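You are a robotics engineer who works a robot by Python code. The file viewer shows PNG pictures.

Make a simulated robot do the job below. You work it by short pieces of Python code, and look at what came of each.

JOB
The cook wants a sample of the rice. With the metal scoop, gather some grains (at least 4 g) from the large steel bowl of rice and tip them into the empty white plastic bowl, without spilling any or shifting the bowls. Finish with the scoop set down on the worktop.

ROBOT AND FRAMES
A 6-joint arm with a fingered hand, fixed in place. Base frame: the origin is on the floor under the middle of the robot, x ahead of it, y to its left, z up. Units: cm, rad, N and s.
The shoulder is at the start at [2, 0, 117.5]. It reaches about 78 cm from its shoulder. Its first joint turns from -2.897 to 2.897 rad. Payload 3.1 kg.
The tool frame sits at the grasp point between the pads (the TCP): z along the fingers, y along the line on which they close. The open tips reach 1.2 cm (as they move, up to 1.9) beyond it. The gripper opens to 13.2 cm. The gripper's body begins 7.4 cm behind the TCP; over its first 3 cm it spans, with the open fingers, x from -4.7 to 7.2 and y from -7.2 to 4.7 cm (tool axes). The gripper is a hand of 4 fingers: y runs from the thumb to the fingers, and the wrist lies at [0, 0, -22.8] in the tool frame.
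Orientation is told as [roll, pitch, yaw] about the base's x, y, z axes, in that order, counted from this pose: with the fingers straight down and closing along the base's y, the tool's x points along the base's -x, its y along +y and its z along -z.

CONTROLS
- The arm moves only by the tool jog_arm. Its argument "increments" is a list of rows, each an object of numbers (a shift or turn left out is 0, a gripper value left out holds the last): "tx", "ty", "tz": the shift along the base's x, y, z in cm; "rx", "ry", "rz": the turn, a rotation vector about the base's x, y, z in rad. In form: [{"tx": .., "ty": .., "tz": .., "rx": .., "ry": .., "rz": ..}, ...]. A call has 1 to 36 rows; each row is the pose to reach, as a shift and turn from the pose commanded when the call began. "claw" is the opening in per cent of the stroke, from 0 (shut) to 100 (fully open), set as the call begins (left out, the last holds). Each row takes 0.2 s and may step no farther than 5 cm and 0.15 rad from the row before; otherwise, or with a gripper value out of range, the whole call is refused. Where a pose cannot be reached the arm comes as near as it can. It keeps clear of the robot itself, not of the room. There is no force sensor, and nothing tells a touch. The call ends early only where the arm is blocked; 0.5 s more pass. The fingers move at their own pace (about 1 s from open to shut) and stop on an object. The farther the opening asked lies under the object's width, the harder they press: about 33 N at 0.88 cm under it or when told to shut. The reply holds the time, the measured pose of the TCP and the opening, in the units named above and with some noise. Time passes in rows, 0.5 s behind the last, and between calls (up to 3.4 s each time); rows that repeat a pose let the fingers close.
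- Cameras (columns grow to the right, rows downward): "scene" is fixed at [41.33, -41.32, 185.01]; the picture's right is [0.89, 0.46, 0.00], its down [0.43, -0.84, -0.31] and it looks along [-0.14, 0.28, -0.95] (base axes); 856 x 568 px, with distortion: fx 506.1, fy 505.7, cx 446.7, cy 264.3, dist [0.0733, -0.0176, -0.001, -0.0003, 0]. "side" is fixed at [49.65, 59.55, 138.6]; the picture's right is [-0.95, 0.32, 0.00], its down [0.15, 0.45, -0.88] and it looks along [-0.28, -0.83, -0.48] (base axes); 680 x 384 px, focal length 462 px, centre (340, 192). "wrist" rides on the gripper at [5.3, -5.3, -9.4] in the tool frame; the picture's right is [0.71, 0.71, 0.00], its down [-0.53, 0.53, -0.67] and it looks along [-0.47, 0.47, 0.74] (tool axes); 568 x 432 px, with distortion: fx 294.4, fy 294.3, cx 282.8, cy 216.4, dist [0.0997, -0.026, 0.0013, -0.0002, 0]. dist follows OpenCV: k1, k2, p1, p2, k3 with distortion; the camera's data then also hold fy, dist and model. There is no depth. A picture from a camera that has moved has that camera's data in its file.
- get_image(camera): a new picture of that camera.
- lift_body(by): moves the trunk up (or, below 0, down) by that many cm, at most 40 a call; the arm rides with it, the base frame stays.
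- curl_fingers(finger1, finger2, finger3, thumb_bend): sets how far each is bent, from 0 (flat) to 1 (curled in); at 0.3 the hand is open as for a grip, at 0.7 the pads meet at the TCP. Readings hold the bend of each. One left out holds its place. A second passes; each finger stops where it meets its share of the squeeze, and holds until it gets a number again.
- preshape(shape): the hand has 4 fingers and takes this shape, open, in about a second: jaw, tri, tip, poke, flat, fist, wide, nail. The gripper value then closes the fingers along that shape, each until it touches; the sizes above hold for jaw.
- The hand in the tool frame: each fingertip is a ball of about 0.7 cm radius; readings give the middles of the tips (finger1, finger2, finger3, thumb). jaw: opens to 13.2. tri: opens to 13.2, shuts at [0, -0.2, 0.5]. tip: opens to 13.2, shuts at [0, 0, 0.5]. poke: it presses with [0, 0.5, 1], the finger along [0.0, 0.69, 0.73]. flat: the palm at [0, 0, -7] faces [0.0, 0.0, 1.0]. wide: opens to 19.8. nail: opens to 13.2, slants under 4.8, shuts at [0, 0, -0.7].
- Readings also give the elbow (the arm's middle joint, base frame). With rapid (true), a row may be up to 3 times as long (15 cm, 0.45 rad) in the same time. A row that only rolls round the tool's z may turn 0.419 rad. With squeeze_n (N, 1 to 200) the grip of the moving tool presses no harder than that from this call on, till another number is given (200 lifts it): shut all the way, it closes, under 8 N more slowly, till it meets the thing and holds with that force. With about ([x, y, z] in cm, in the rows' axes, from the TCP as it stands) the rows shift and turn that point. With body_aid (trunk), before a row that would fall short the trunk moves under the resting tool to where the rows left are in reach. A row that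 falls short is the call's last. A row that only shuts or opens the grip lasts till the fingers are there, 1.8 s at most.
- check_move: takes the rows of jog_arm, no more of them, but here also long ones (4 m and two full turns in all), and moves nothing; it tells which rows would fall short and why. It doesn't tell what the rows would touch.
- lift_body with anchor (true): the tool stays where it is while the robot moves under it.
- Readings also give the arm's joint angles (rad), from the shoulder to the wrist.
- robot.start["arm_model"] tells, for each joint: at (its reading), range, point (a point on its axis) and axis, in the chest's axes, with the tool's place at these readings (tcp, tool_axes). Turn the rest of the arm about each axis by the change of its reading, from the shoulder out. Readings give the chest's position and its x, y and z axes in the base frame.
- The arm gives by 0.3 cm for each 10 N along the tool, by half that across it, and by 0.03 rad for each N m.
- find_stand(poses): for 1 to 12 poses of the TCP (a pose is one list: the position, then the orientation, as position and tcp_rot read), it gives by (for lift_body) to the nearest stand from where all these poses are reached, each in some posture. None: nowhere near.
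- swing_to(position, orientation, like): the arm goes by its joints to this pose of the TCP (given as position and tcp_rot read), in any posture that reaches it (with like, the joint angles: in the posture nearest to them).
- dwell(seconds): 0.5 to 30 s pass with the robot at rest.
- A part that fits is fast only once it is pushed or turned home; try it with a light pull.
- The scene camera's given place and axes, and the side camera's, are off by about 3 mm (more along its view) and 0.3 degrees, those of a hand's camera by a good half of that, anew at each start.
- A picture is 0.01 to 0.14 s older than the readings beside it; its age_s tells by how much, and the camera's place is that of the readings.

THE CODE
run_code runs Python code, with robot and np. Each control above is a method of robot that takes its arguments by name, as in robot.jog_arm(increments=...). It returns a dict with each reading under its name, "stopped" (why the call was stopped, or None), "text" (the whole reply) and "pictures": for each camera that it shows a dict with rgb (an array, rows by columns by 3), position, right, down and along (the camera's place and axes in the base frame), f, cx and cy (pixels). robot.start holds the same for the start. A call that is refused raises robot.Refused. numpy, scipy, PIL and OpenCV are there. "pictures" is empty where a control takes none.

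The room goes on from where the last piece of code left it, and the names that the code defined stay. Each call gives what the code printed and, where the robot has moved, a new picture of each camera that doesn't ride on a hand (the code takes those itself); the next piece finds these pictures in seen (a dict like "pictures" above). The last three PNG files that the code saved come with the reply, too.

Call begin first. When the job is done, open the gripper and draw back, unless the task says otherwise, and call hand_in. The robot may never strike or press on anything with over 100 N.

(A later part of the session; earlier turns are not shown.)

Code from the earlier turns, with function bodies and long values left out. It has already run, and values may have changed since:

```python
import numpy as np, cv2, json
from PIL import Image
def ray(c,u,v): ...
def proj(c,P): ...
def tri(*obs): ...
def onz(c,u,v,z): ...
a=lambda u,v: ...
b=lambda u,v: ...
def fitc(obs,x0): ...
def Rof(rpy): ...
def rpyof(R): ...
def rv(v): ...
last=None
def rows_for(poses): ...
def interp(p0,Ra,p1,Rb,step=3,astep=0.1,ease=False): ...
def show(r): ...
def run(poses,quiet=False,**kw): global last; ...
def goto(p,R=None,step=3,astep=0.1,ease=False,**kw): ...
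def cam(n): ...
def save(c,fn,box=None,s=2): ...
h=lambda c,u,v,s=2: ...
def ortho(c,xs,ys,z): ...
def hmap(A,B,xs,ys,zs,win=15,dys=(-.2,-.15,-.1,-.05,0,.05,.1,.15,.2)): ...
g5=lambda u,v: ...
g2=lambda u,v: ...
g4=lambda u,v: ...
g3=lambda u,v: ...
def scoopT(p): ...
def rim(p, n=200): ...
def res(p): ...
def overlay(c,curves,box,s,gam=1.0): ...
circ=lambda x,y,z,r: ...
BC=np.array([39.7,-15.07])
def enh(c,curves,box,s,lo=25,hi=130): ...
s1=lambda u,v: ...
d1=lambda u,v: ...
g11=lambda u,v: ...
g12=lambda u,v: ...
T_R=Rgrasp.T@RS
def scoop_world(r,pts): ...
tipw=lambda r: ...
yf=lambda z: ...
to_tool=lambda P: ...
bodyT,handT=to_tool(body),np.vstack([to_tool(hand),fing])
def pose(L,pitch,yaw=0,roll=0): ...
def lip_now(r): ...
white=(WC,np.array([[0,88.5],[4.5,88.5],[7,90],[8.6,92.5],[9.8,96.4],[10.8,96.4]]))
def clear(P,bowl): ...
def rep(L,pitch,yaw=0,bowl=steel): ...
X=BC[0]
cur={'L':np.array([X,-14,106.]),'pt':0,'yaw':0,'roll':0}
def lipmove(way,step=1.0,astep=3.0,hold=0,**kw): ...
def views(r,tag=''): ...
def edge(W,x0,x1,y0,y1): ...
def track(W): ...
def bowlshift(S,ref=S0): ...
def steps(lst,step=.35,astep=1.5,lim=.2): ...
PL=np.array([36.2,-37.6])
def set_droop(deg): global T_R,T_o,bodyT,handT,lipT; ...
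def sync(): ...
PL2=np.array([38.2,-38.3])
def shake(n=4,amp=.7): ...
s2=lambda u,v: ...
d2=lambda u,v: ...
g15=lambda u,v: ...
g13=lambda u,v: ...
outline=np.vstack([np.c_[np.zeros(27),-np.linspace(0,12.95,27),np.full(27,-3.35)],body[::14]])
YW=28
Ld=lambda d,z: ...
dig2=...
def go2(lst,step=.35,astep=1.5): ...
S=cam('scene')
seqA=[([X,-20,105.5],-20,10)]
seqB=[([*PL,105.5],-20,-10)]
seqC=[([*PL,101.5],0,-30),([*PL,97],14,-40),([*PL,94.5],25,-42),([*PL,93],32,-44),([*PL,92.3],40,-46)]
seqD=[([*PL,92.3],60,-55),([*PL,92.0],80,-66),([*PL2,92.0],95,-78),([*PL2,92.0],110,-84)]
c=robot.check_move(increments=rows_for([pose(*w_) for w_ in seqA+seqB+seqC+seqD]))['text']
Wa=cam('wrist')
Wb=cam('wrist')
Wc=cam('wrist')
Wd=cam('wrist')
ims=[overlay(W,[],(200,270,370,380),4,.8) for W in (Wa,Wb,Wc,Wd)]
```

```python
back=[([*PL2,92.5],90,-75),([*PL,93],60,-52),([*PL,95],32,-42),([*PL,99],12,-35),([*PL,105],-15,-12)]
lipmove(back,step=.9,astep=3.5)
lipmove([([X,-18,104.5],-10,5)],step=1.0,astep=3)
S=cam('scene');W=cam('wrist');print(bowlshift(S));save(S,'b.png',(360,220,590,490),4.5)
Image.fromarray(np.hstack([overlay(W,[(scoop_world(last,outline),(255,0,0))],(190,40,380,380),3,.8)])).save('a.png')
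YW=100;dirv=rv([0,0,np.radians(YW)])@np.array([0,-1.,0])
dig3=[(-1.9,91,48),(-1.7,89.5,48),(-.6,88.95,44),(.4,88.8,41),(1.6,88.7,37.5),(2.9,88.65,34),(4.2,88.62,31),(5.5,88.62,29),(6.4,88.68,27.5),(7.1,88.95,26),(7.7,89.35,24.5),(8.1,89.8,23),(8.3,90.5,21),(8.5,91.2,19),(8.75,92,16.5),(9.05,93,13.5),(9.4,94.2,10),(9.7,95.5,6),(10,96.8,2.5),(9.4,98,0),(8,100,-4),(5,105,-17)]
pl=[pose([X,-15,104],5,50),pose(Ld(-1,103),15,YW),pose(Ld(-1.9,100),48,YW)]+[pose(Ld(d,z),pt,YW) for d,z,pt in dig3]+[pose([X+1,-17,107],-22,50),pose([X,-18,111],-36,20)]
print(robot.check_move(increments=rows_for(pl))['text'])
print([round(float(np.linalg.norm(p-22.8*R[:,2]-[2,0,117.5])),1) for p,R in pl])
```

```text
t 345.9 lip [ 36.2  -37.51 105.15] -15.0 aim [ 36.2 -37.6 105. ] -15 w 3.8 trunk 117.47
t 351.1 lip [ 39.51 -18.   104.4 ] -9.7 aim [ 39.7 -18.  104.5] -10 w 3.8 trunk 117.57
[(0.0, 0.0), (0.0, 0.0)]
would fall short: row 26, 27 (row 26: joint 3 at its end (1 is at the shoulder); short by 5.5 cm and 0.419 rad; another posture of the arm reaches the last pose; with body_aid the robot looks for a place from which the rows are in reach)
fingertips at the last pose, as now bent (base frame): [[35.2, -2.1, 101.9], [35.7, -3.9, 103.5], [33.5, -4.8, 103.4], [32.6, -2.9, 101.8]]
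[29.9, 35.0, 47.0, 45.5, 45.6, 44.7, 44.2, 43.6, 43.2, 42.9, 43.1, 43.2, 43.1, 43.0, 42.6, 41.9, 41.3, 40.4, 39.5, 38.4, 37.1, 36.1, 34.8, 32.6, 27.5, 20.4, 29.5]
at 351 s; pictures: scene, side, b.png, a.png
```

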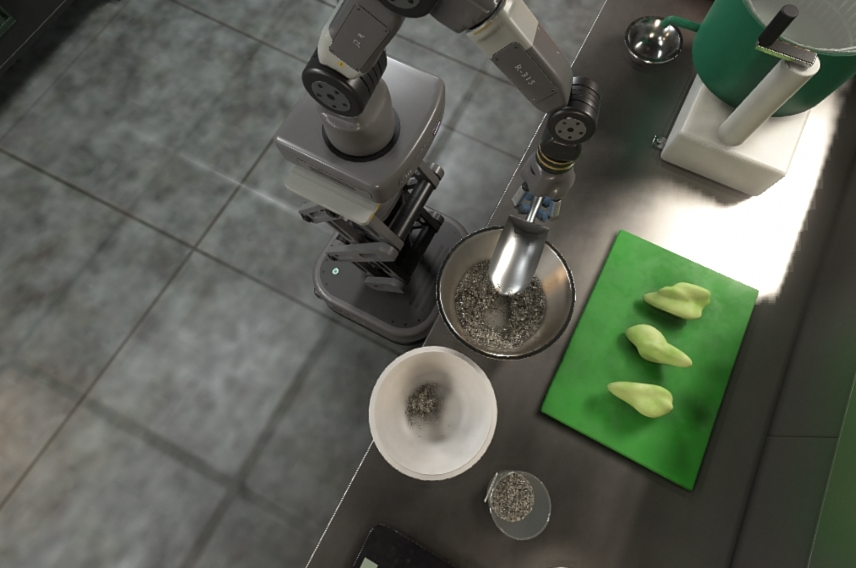

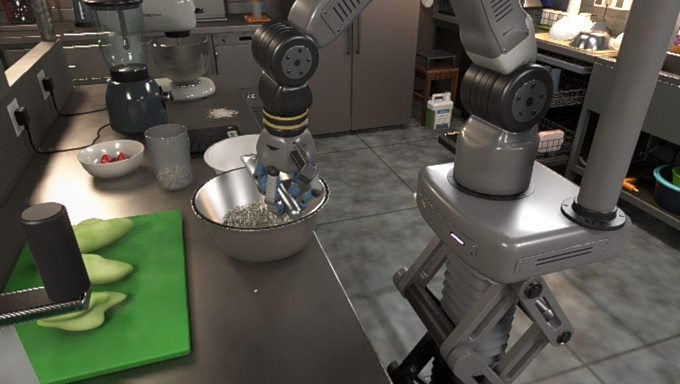

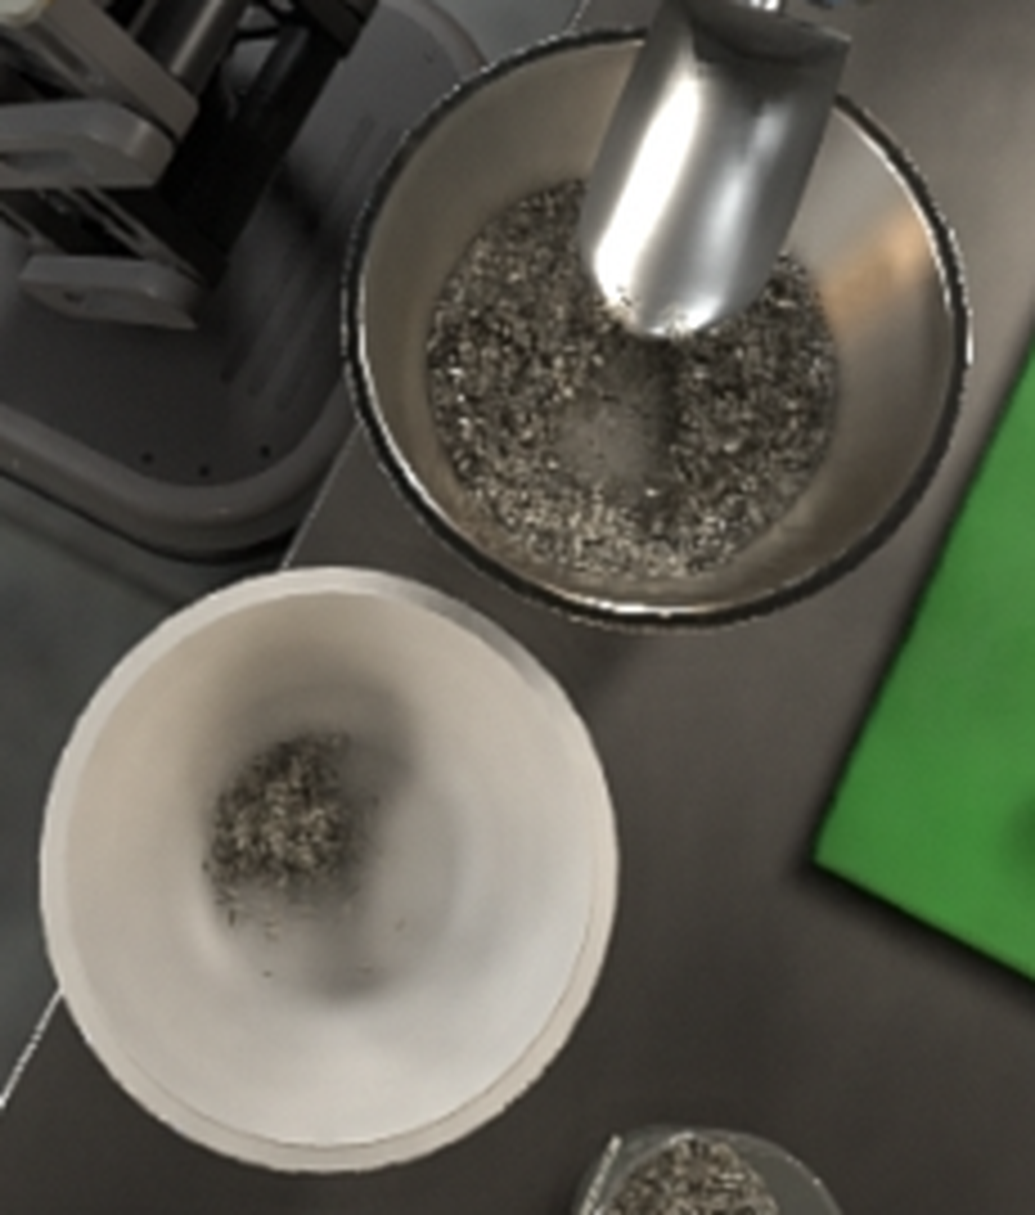

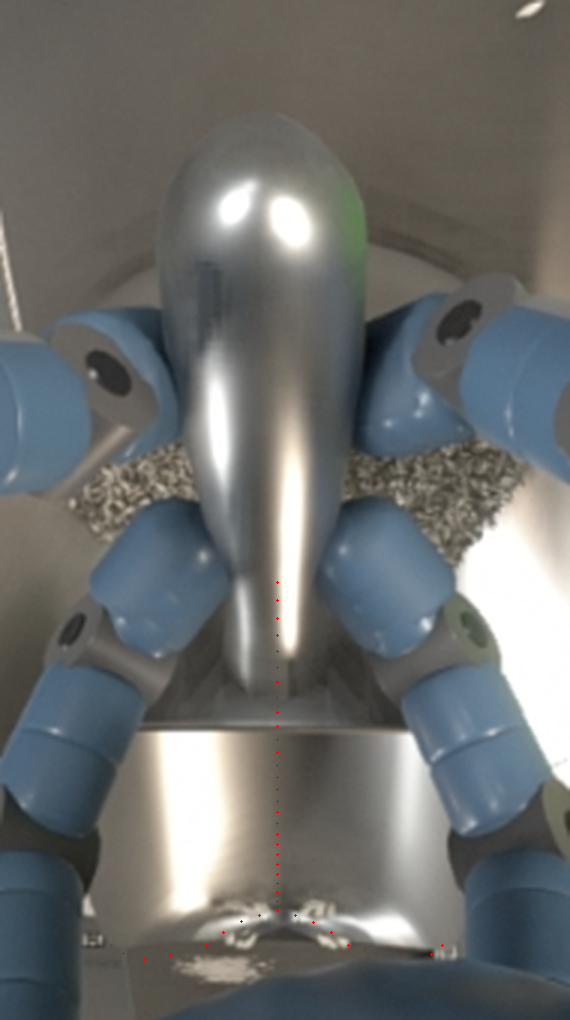

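```python
arc=lambda d,z,yw:[BC[0]+d*np.sin(np.radians(yw)),BC[1]-d*np.cos(np.radians(yw)),z]
inn=[(arc(4,104,30),0,30),(arc(4,104,65),5,65),(Ld(1,103),15,YW),(Ld(-1.9,100),48,YW)]
out=[(arc(6.5,102.5,100),-5,100),(arc(6.5,102.5,70),-5,70),(arc(6.5,102.5,40),-5,40),(arc(6,103,10),-8,10),([X,-21,105],-18,5),([X,-18,111.5],-38,5)]
dig3=dig3[:-1]
allw=inn+[(Ld(d,z),pt,YW) for d,z,pt in dig3]+out
pl=[pose(*w_) for w_ in allw]
c=robot.check_move(increments=rows_for(pl))['text'];print(c)
print([round(float(np.linalg.norm(p-22.8*R[:,2]-[2,0,117.5])),1) for p,R in pl])
print(np.array([rep(*w_) for w_ in allw]).min(0),np.array([rep(*w_,white) for w_ in allw]).min(0))
def go2(lst,step=.35,astep=1.5):
    ims=[]
    for grp in lst:
        r=lipmove([(Ld(d,z),pt) for d,z,pt in grp],step=step,astep=astep);W=cam('wrist');bs_=bowlshift(cam('scene'));print(edge(W,268,296,276,292),bs_)
        im=overlay(W,[],(200,270,370,380),4,.7);im[int((283-270+.5)*4),::6]=(255,0,0);ims.append(im)
        if np.hypot(*bs_[0])>.2: print('halt');break
    while len(ims)%2: ims.append(ims[-1]*0)
    Image.fromarray(np.vstack([np.hstack(ims[i:i+2]) for i in range(0,len(ims),2)])).save('c.png')
    save(cam('scene'),'b.png',(435,225,580,365),7)
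if c.startswith('every'):
    lipmove(inn,step=1.5,astep=4.5)
    lipmove([(Ld(-1.9,91),48)],step=1.2,hold=1)
    go2([dig3[0:1],dig3[1:4],dig3[4:6],dig3[6:8]])
```

```text
every row is in reach
fingertips at the last pose, as now bent (base frame): [[39.4, -1.8, 101.8], [39.5, -3.6, 103.5], [37.1, -3.9, 103.4], [36.8, -1.9, 101.8]]
[33.5, 32.6, 36.3, 47.0, 45.5, 45.6, 44.7, 44.2, 43.6, 43.2, 42.9, 43.1, 43.2, 43.1, 43.0, 42.6, 41.9, 41.3, 40.4, 39.5, 38.4, 37.1, 36.1, 34.8, 32.6, 31.8, 29.2, 31.2, 36.1, 36.2, 36.9]
[0.29 1.13 0.95] [9.37 9.13 9.41]
t 357.8 lip [ 37.86 -15.46 100.13] 48.0 aim [ 37.82886527 -15.39993154 100.        ] 48 w 3.8 trunk 117.43
t 360.1 lip [ 37.8  -15.54  91.09] 48.0 aim [ 37.82886527 -15.39993154  91.        ] 48 w 3.8 trunk 117.43
t 360.9 lip [ 37.81 -15.54  91.11] 48.0 aim [ 37.82886527 -15.39993154  91.        ] 48 w 3.8 trunk 117.43
277.41 [(0.0, 0.0), (0.0, 0.0)]
t 363.8 lip [ 40.07 -14.94  88.78] 41.0 aim [ 40.0939231  -15.00054073  88.8       ] 41 w 3.8 trunk 117.43
280.19 [(0.0, 0.0), (0.0, 0.0)]
t 366.4 lip [ 42.56 -14.63  88.76] 33.8 aim [ 42.55594248 -14.56642028  88.65      ] 34 w 3.8 trunk 117.43
280.23 [(0.0, 0.0), (0.0, 0.0)]
t 369.4 lip [ 45.07 -14.27  88.56] 29.0 aim [ 45.11644264 -14.11493502  88.62      ] 29 w 3.8 trunk 117.43
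281.57 [(0.0, 0.0), (0.0, 0.0)]
at 371 s; pictures: scene, side, c.png, b.png
```

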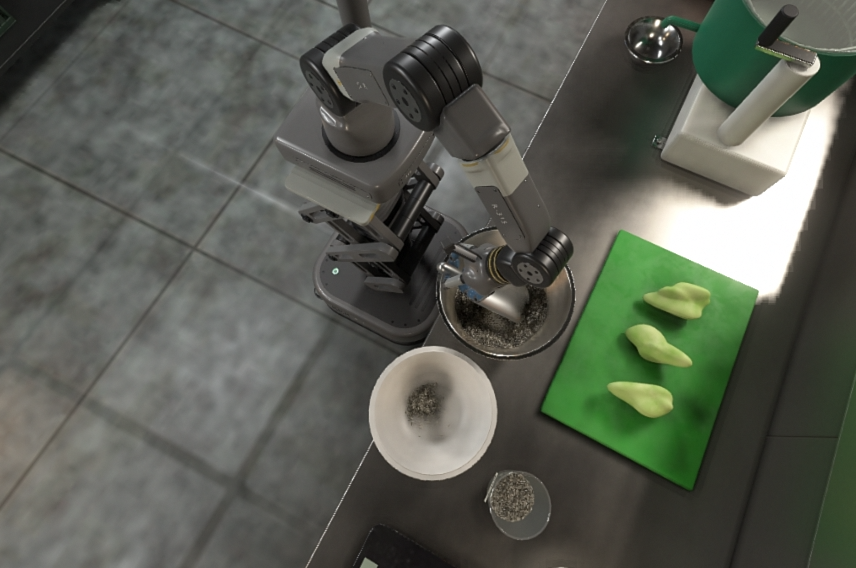

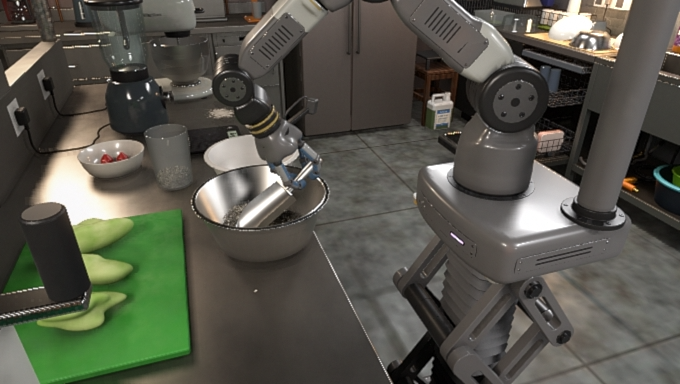

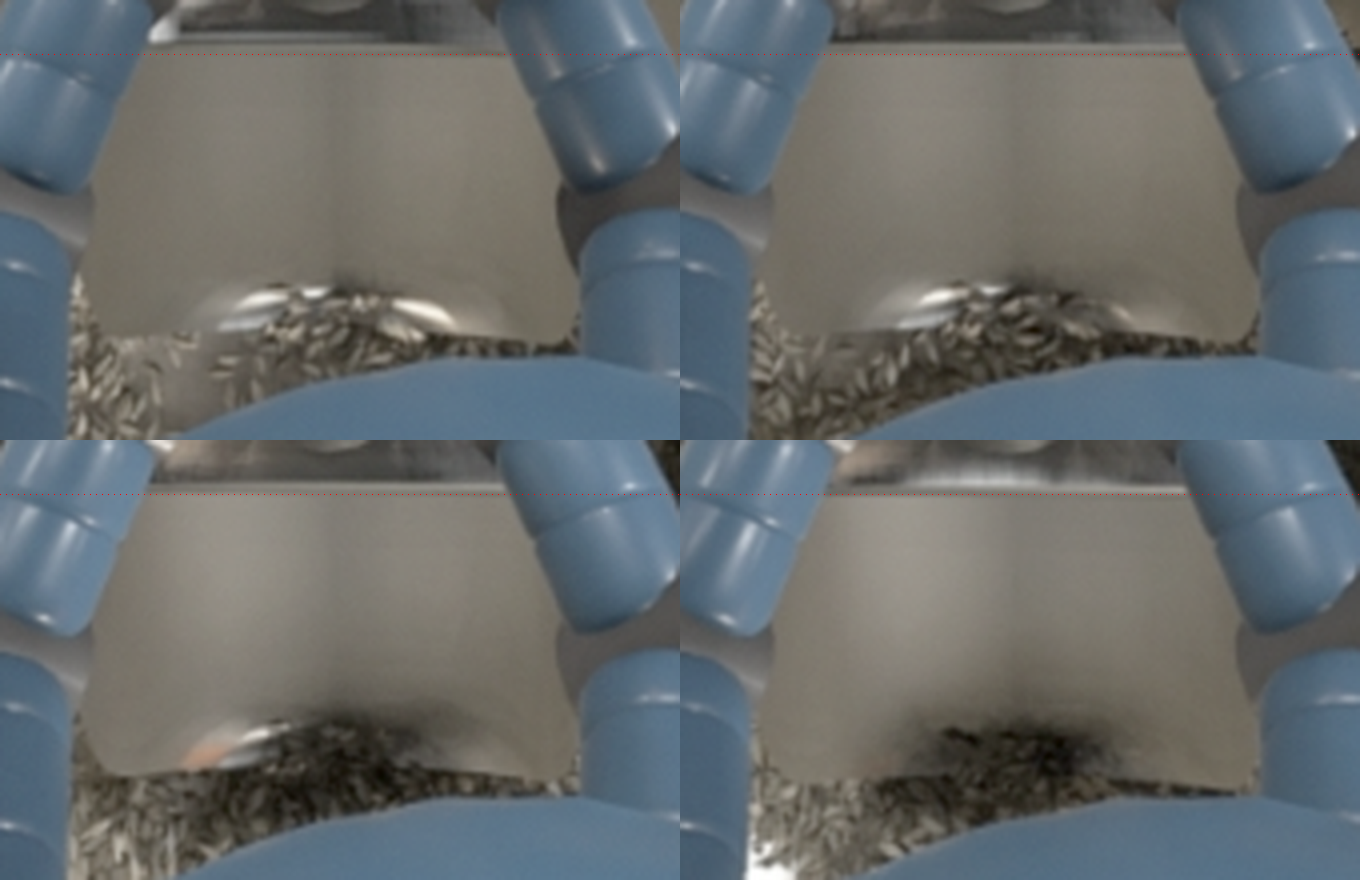

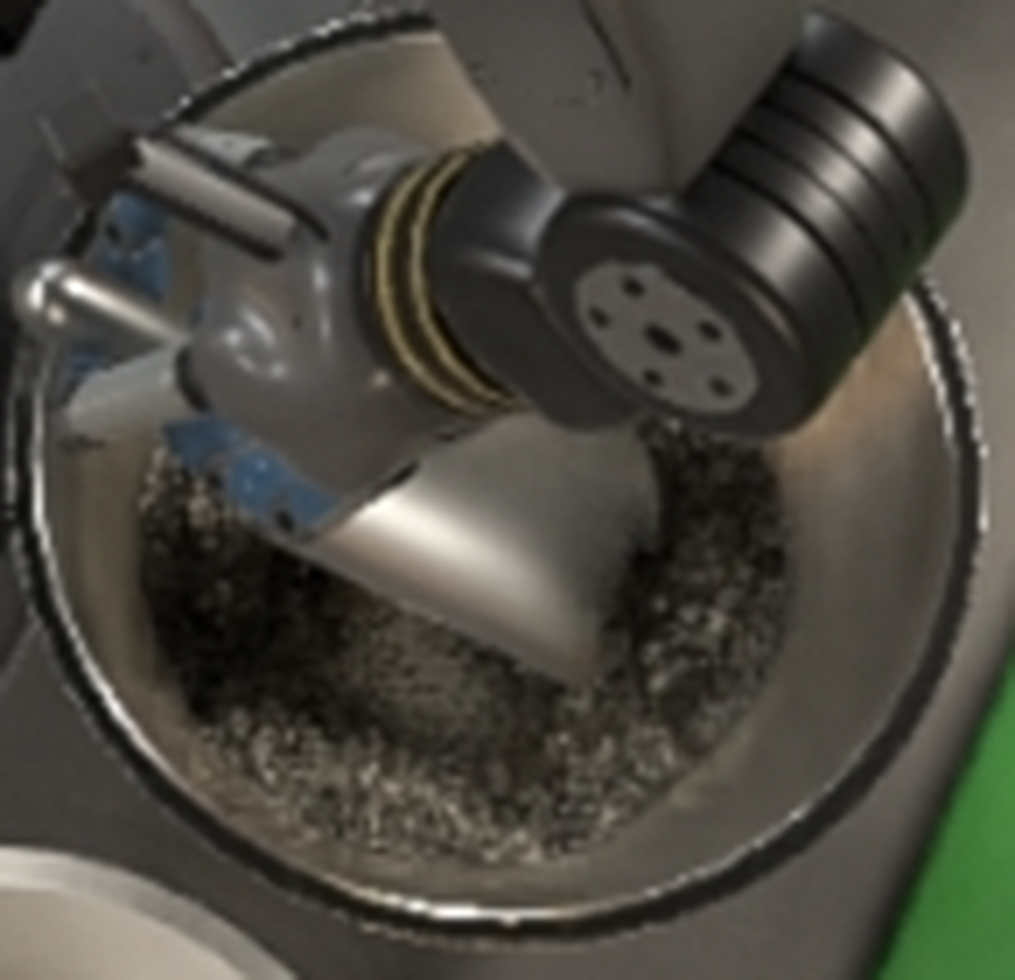

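```python
go2([[(6.4,88.78,27.5)],[(7.1,89.05,26)],[(7.7,89.45,24.5)],[(8.1,89.9,23)],[(8.3,90.6,21),(8.5,91.3,19)],dig3[14:16]],step=.3,astep=1)
```

```text
t 375.8 lip [ 45.98 -13.93  88.69] 27.7 aim [ 46.00276962 -13.95865166  88.78      ] 27.5 w 3.8 trunk 117.43
280.67 [(0.0, 0.0), (0.0, 0.0)]
t 377.9 lip [ 46.46 -13.9   89.05] 26.1 aim [ 46.69213505 -13.83709794  89.05      ] 26 w 3.8 trunk 117.43
279.6 [(0.0, 0.0), (0.0, 0.0)]
t 380.0 lip [ 47.14 -13.85  89.52] 24.4 aim [ 47.2830197  -13.73290903  89.45      ] 24.5 w 3.8 trunk 117.43
280.15 [(0.0, 0.0), (0.0, 0.0)]
t 382.2 lip [ 47.64 -13.73  89.84] 23.1 aim [ 47.6769428  -13.66344976  89.9       ] 23 w 3.8 trunk 117.43
279.64 [(0.0, 0.0), (0.0, 0.0)]
t 384.7 lip [ 48.12 -13.53  91.3 ] 19.1 aim [ 48.0708659  -13.59399049  91.3       ] 19 w 3.8 trunk 117.43
280.46 [(0.0, 0.0), (0.0, 0.0)]
t 387.6 lip [ 48.49 -13.58  93.04] 13.6 aim [ 48.61251016 -13.49848399  93.        ] 13.5 w 3.8 trunk 117.43
280.49 [(0.0, 0.0), (0.0, 0.0)]
at 388 s; pictures: scene, side, c.png, b.png
```

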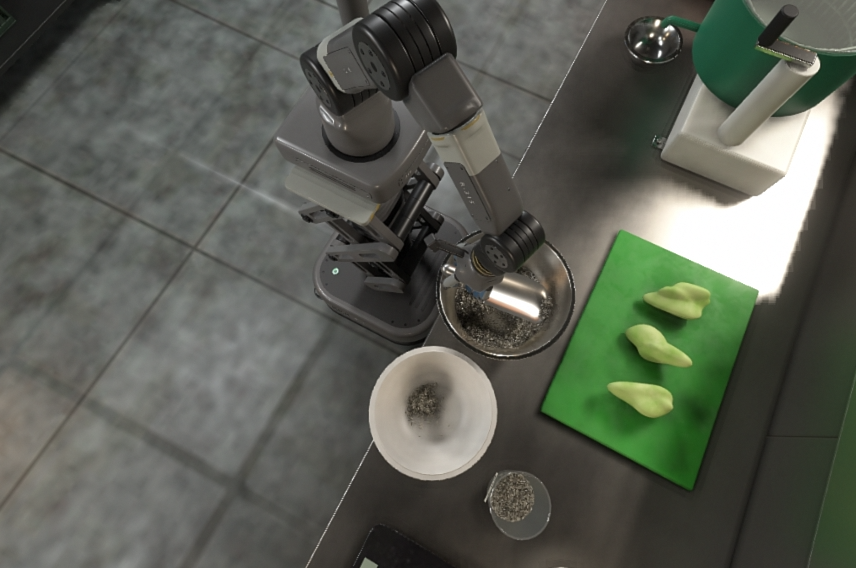

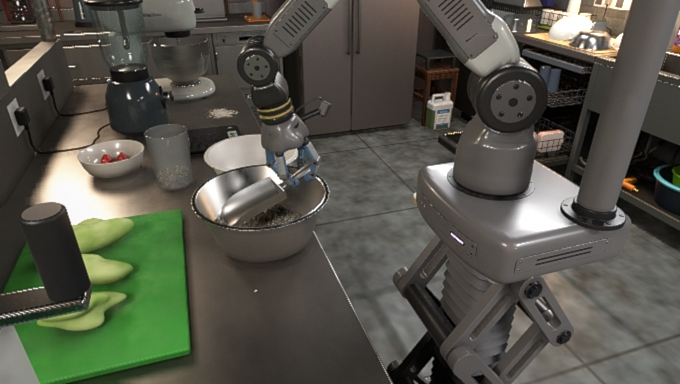

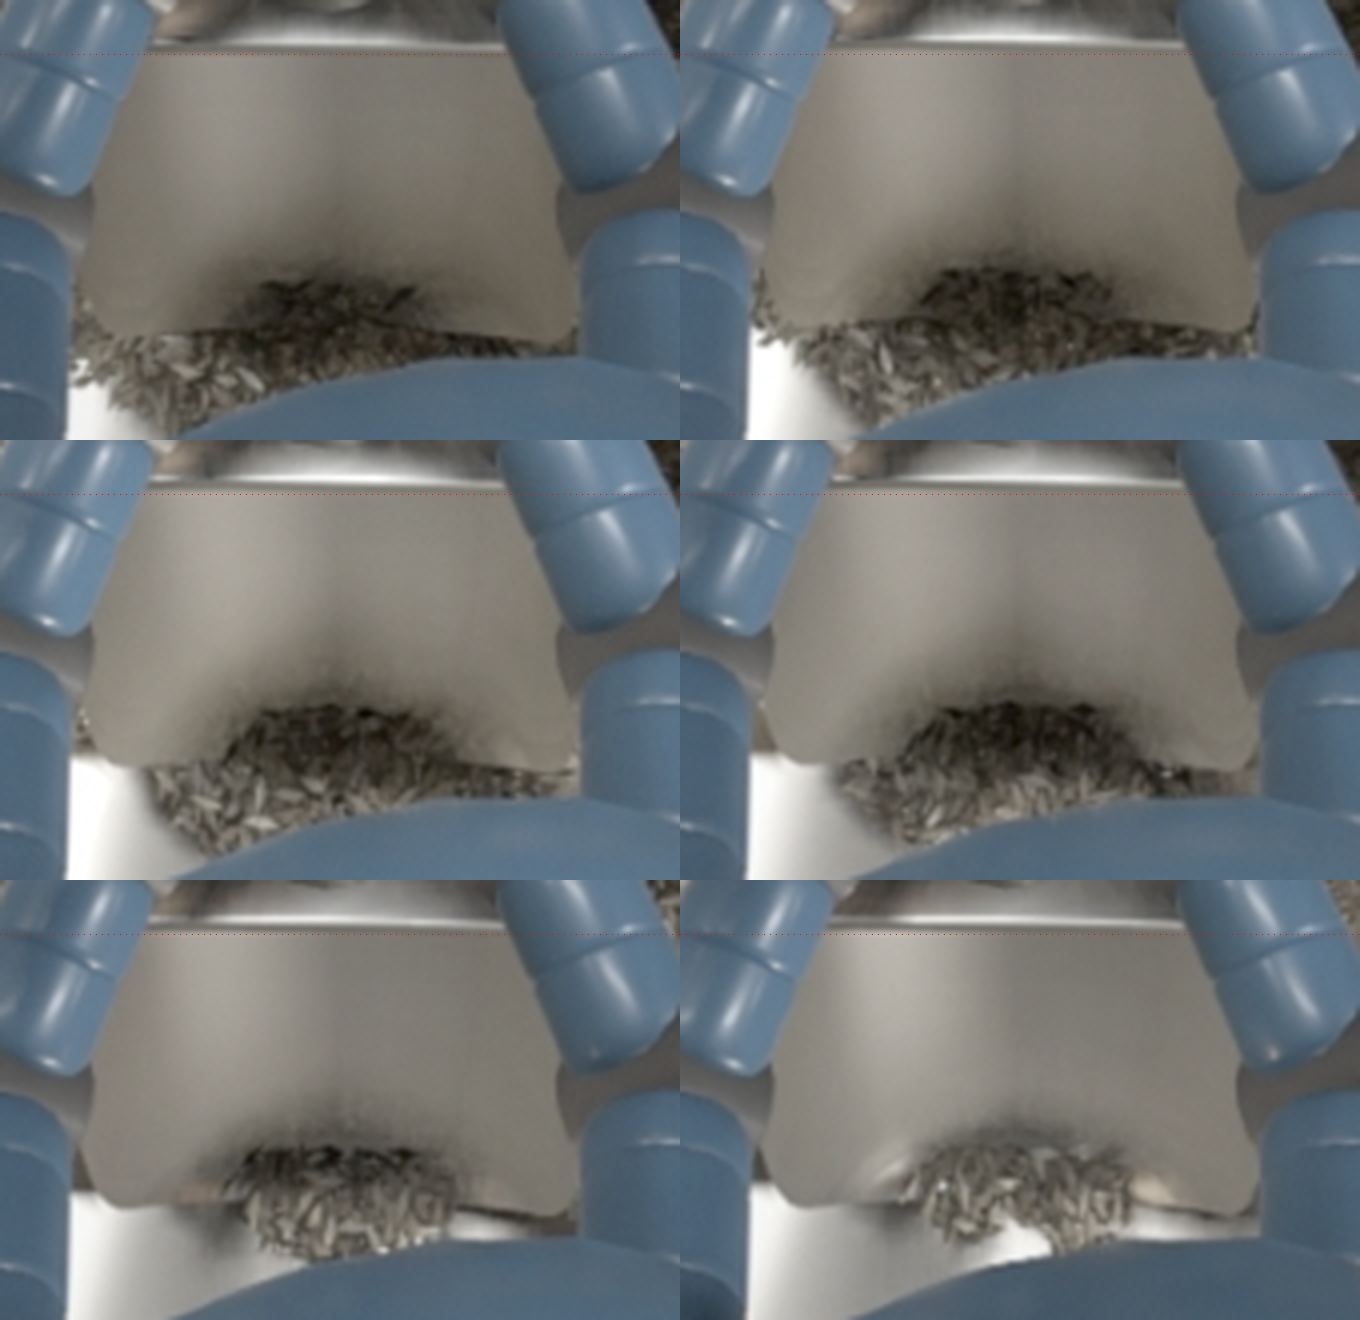

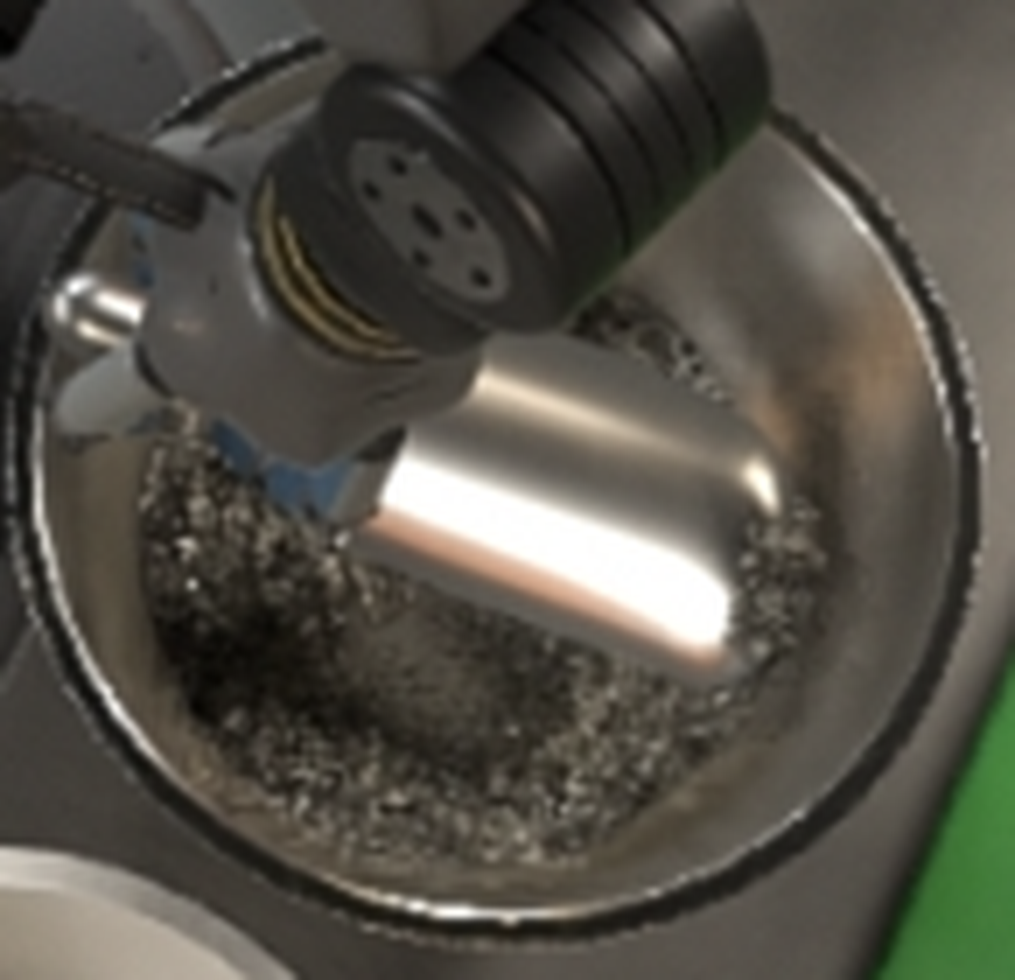

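```python
set_droop(3.3);sync();print(cur)
lipmove([(Ld(d,z),pt) for d,z,pt in dig3[16:19]],step=.35,astep=1)
lipmove([(Ld(d,z),pt) for d,z,pt in dig3[19:21]],step=.4,astep=1)
c=robot.check_move(increments=rows_for([pose(*w_) for w_ in out]))['text'];print(c)
if c.startswith('every'):
    lipmove(out[:4],step=.6,astep=3)
    Wa=cam('wrist')
    lipmove(out[4:],step=.6,astep=2,hold=5)
    Wb=cam('wrist');S=cam('scene');print(bowlshift(S))
    Image.fromarray(np.vstack([overlay(W,[],(200,260,370,370),5,.8) for W in (Wa,Wb)])).save('c.png')
    save(S,'b.png',(435,215,580,365),7)
```

```text
{'L': array([ 48.48275282, -13.52136371,  92.66883056]), 'pt': 14.599999999999994, 'yaw': 100, 'roll': 0}
t 391.0 lip [ 49.4  -13.32  96.75] 2.6 aim [ 49.54807753 -13.33351822  96.8       ] 2.5 w 3.8 trunk 117.43
t 394.0 lip [ 47.45 -13.85 100.01] -3.9 aim [ 47.57846202 -13.68081458 100.        ] -4 w 3.8 trunk 117.43
every row is in reach
fingertips at the last pose, as now bent (base frame): [[39.4, -1.8, 101.8], [39.4, -3.6, 103.5], [37.1, -3.9, 103.4], [36.7, -1.9, 101.7]]
t 401.5 lip [ 40.87 -20.94 102.98] -8.0 aim [ 40.74188907 -20.97884652 103.        ] -8 w 3.8 trunk 117.43
t 406.7 lip [ 39.64 -18.02 111.47] -38.1 aim [ 39.7 -18.  111.5] -38 w 3.8 trunk 117.45
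[(0.0, 0.0), (0.0, 0.0)]
at 407 s; pictures: scene, side, c.png, b.png
```

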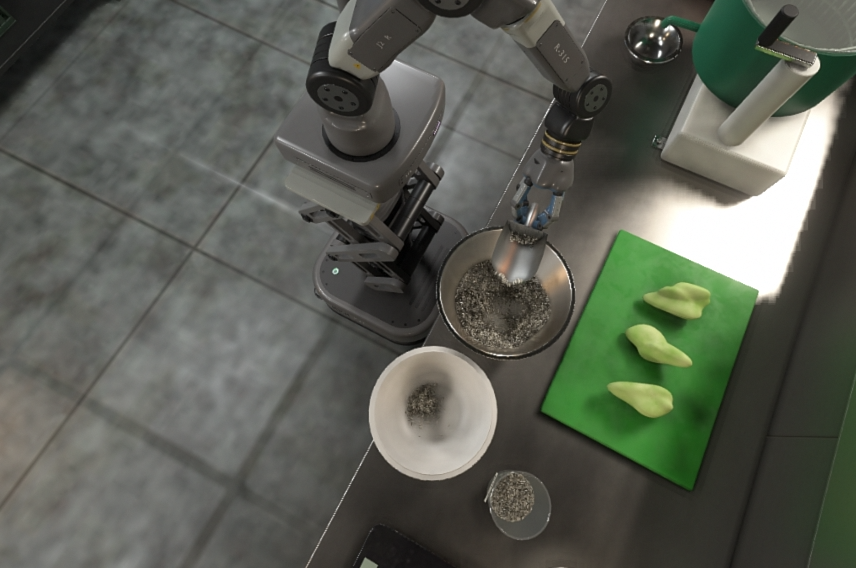

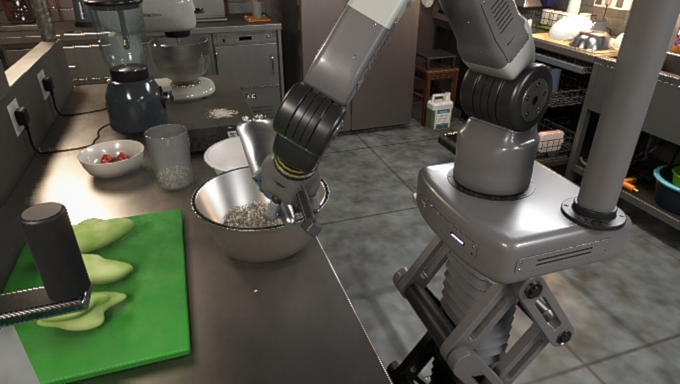

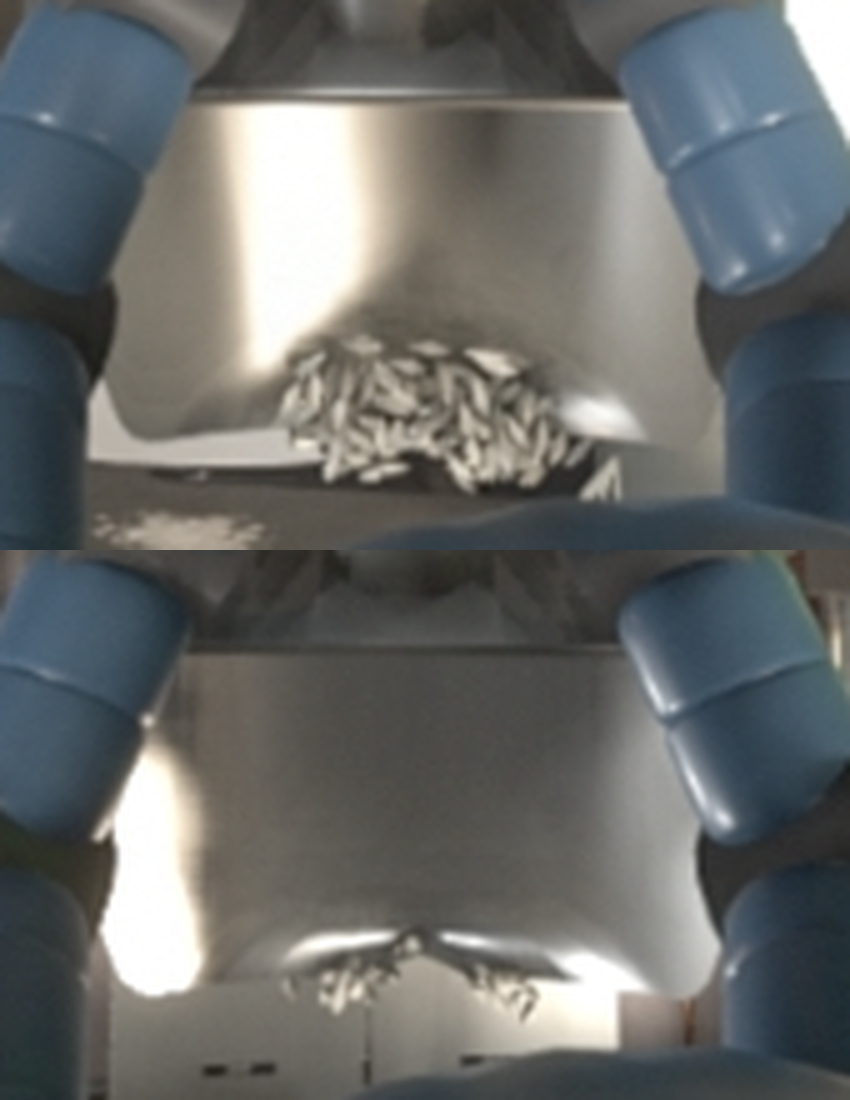

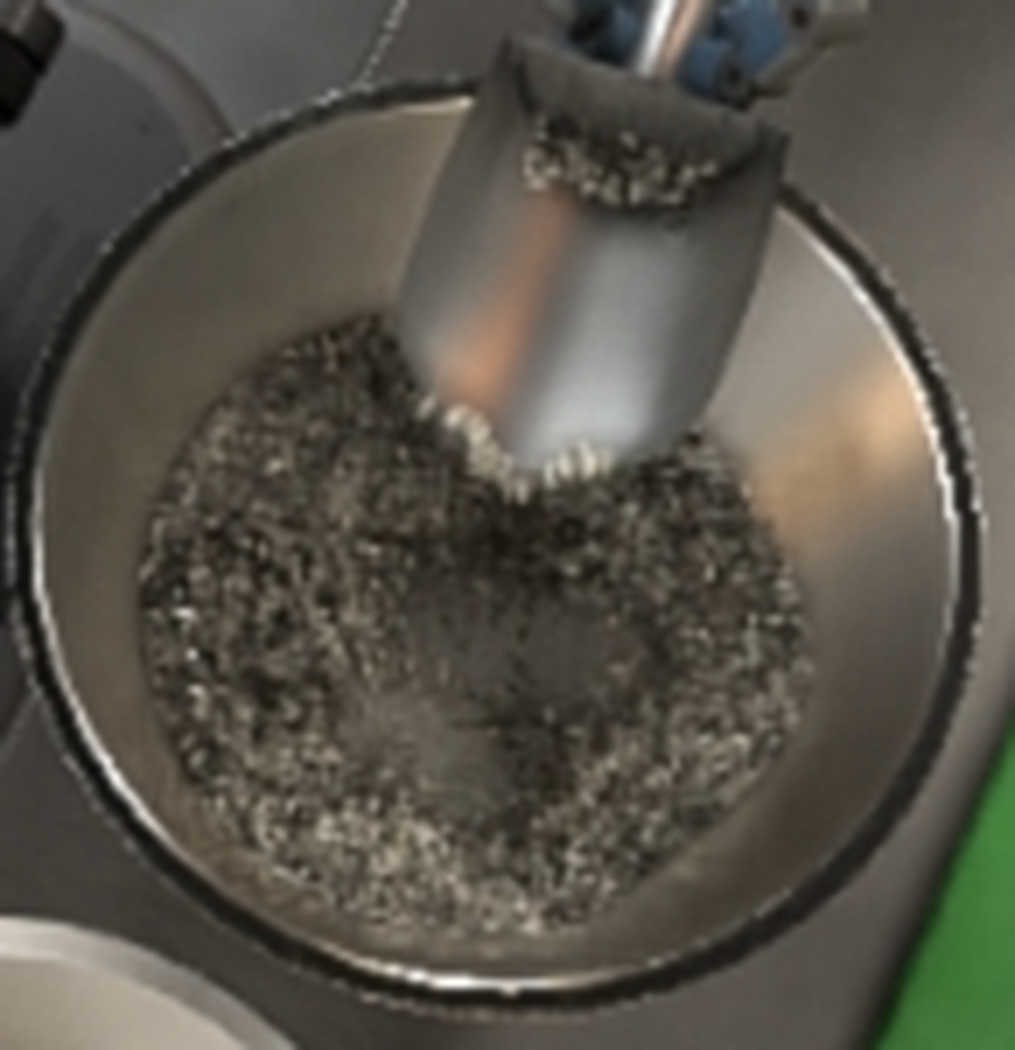

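```python
set_droop(3.9);sync()
lipmove(seqA,step=.7,astep=2,hold=2)
lipmove(seqB,step=.8,astep=2);Wa=cam('wrist')
lipmove(seqC[:2],step=.7,astep=2.5)
lipmove([([*PL,94.7],25,-42),([*PL,93.3],32,-44),([*PL,92.6],40,-46)],step=.4,astep=1.3);Wb=cam('wrist')
lipmove([([*PL,92.6],60,-55),([*PL,92.4],80,-66)],step=.4,astep=1.8)
lipmove([([*PL2,92.2],95,-78),([*PL2,92.2],110,-84)],step=.4,astep=2,hold=2);Wc=cam('wrist')
shake(4,1.0);Wd=cam('wrist')
ims=[overlay(W,[],(200,260,370,370),4,.8) for W in (Wa,Wb,Wc,Wd)]
Image.fromarray(np.vstack([np.hstack(ims[:2]),np.hstack(ims[2:])])).save('c.png')
print(bowlshift(cam('scene')),last['joint angles'])
```

```text
t 409.4 lip [ 39.75 -19.97 105.47] -20.0 aim [ 39.7 -20.  105.5] -20 w 3.8 trunk 117.45
t 414.6 lip [ 36.26 -37.52 105.56] -20.3 aim [ 36.2 -37.6 105.5] -20 w 3.8 trunk 117.52
t 419.0 lip [ 36.15 -37.69  97.01] 14.1 aim [ 36.2 -37.6  97. ] 14 w 3.8 trunk 117.52
t 424.1 lip [ 36.12 -37.66  92.62] 39.9 aim [ 36.2 -37.6  92.6] 40 w 3.79 trunk 117.51
t 429.5 lip [ 35.98 -37.58  92.42] 79.8 aim [ 36.2 -37.6  92.4] 80 w 3.79 trunk 117.51
t 434.4 lip [ 38.26 -38.26  92.12] 69.9 aim [ 38.2 -38.3  92.2] 110 w 3.8 trunk 117.46
[(0.0, 0.0), (0.0, 0.0)] [1.415, 1.239, 0.0, 1.461, 1.766, 1.85, -0.325]
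at 437 s; pictures: scene, side, c.png
```

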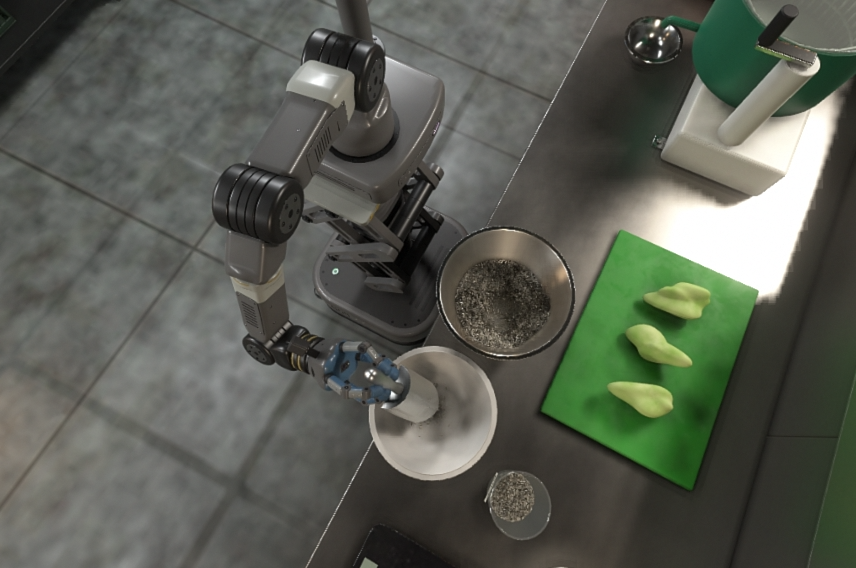

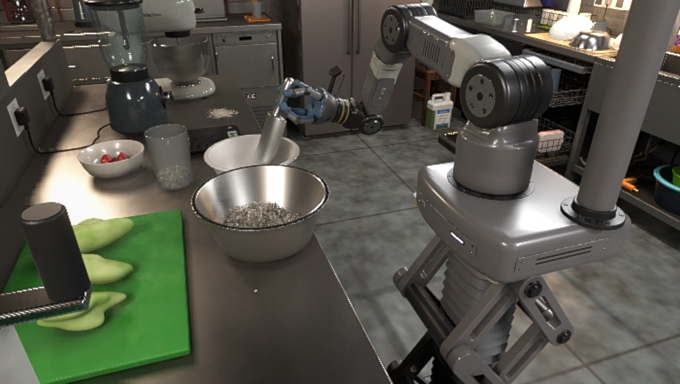

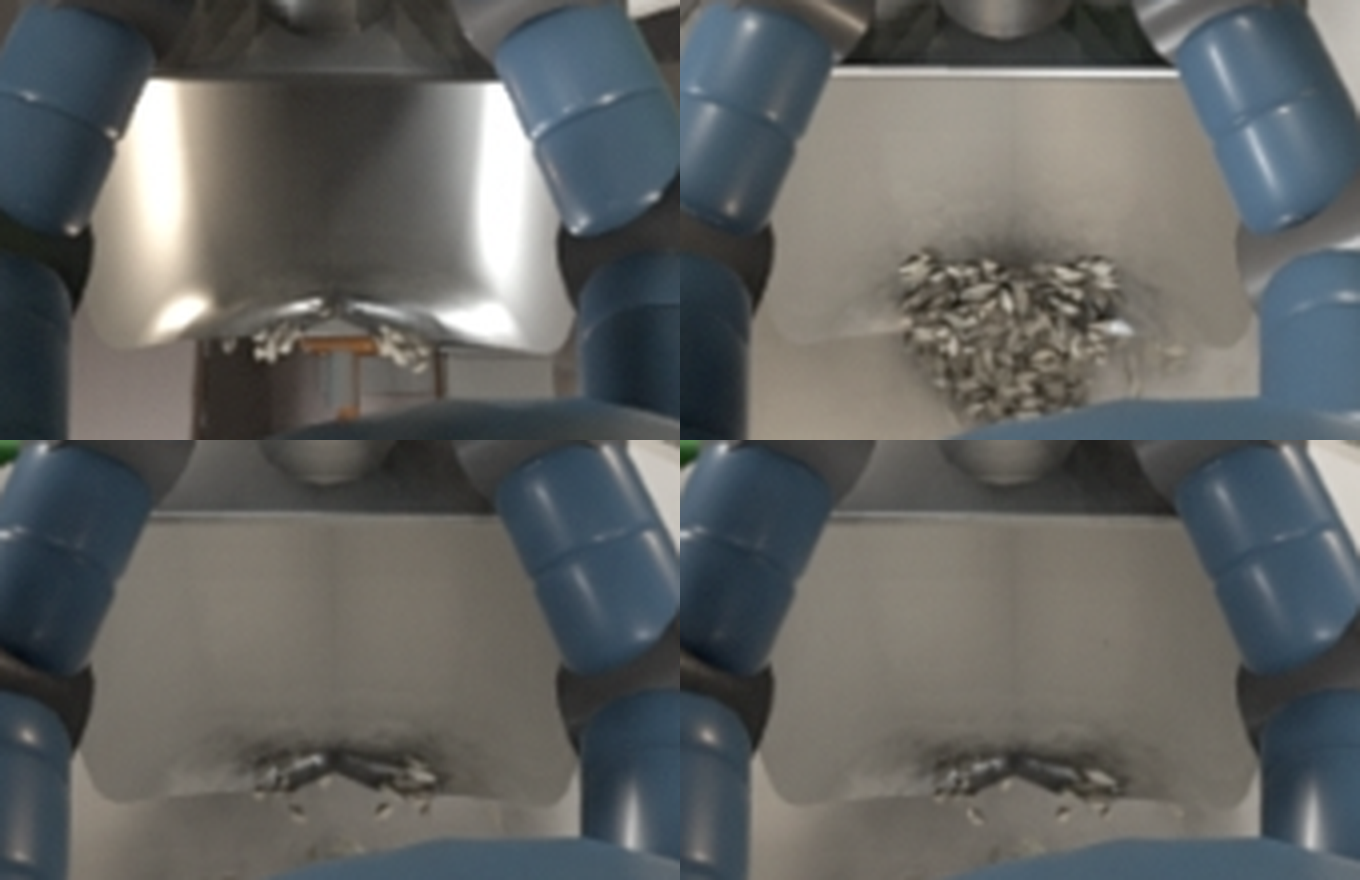

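```python
for yw in (-90,-100,-110):
    st=[([38.8,-38.8,92.8],120,yw),([39.2,-39,93.5],132,yw)]
    for L,pt,y_ in st:
        p,R=pose(L,pt,y_);print(pt,y_,np.array(rep(L,pt,y_)),np.array(rep(L,pt,y_,white)),'tcp',p.round(1),'palm',(p-11*R[:,2]).round(1),'wrist',(p-22.8*R[:,2]).round(1))
    print(robot.check_move(increments=rows_for([pose(*w_) for w_ in st]))['text'])
```

```text
120 -90 [ 9.26  9.09 11.79] [3.76 3.25 4.58] tcp [ 27.9 -38.7 106.6] palm [ 18.3 -38.7 101.3] wrist [  8.  -38.7  95.5]
132 -90 [ 9.54  9.48 12.19] [4.02 2.4  3.27] tcp [ 25.7 -38.9 104.7] palm [ 17.4 -38.9  97.5] wrist [  8.5 -38.9  89.7]
would fall short: row 2 (row 2: joint 5 at its end (1 is at the shoulder); short by 2.8 cm and 0.209 rad; the last pose is in reach with the trunk moved by -30.0 cm; with body_aid the robot looks for a place from which the rows are in reach)
fingertips at the last pose, as now bent (base frame): [[24.9, -40.2, 105.8], [26.4, -40.0, 103.9], [26.5, -37.7, 103.9], [24.8, -37.5, 105.9]]
120 -100 [8.4  7.94 9.72] [3.76 3.11 4.6 ] tcp [ 28.1 -36.8 106.6] palm [ 18.6 -35.2 101.3] wrist [  8.5 -33.4  95.5]
132 -100 [8.65 8.23 9.85] [3.81 2.28 3.26] tcp [ 25.9 -36.6 104.7] palm [ 17.7 -35.1  97.5] wrist [  9.  -33.6  89.7]
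would fall short: row 2 (row 2: joint 5 at its end (1 is at the shoulder); short by 3.0 cm and 0.227 rad; the last pose is in reach with the trunk moved by -30.0 cm; with body_aid the robot looks for a place from which the rows are in reach)
fingertips at the last pose, as now bent (base frame): [[24.9, -37.7, 105.8], [26.4, -37.8, 103.9], [26.9, -35.5, 103.9], [25.3, -35.0, 105.9]]
120 -110 [7.65 6.71 7.65] [3.59 2.94 4.64] tcp [ 28.6 -35.  106.6] palm [ 19.6 -31.7 101.3] wrist [  9.9 -28.2  95.5]
132 -110 [7.86 6.79 7.38] [3.58 2.13 3.27] tcp [ 26.5 -34.3 104.7] palm [ 18.7 -31.5  97.5] wrist [ 10.4 -28.4  89.7]
would fall short: row 1, 2 (row 1: joint 5 at its end (1 is at the shoulder); short by 1.1 cm and 0.105 rad; the last pose is in reach with the trunk moved by -30.0 cm; with body_aid the robot looks for a place from which the rows are in reach)
fingertips at the last pose, as now bent (base frame): [[25.3, -35.2, 105.8], [26.8, -35.6, 103.9], [27.7, -33.5, 103.9], [26.2, -32.7, 105.9]]
at 437 s; pictures: scene, side
```

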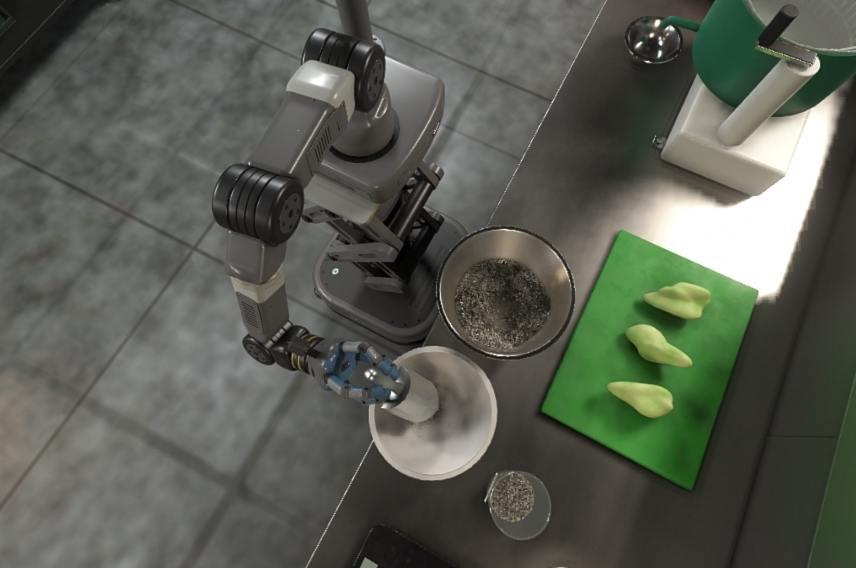

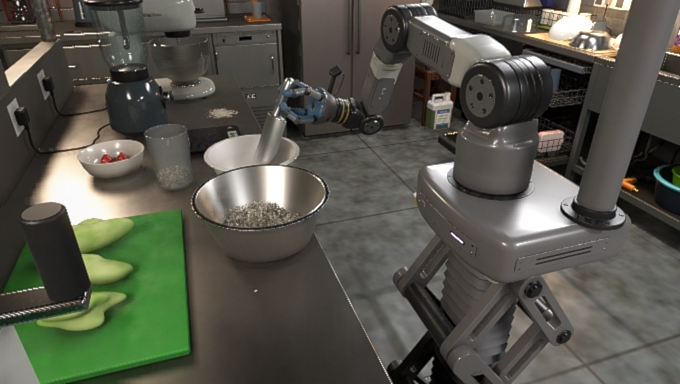

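```python
tgt=([38.8,-38.8,92.8],118,-86)
p,R=pose(*tgt);d=R@T_R[:,2];d[2]=0;d/=np.linalg.norm(d)
sh=[(p+d*1.6*s,R) for s in [1,-1]*4]+[(p,R)]*2
print([round(float(clear(q+bodyT@R.T,white).min()),2) for q,_ in sh[:2]])
c=robot.check_move(increments=rows_for([(p,R)]+sh))['text'];print(c)
if c.startswith('every'):
    lipmove([tgt],step=.4,astep=2,hold=2);Wa=cam('wrist')
    run(sh);Wb=cam('wrist')
    Image.fromarray(np.vstack([overlay(W,[],(200,260,370,370),6,.8) for W in (Wa,Wb)])).save('c.png')
    print(bowlshift(cam('scene')))
```

```text
[2.29, 3.79]
every row is in reach
fingertips at the last pose, as now bent (base frame): [[28.0, -40.7, 108.2], [29.0, -40.5, 106.0], [28.9, -38.2, 106.0], [27.8, -38.0, 108.3]]
t 438.6 lip [ 38.74 -38.72  92.84] 61.9 aim [ 38.8 -38.8  92.8] 118 w 3.8 trunk 117.46
t 441.1 pos [28.34, -39.36, 106.95] rot [-2.198, 0.679, 1.213] w 3.8 stop None q [1.422, 1.349, 0.0, 1.393, 1.838, 1.974, -0.349]
  err [-0.07  0.09 -0.02] [ 0.002 -0.001  0.   ]
[(0.0, 0.0), (0.0, 0.0)]
at 441 s; pictures: scene, side, c.png
```

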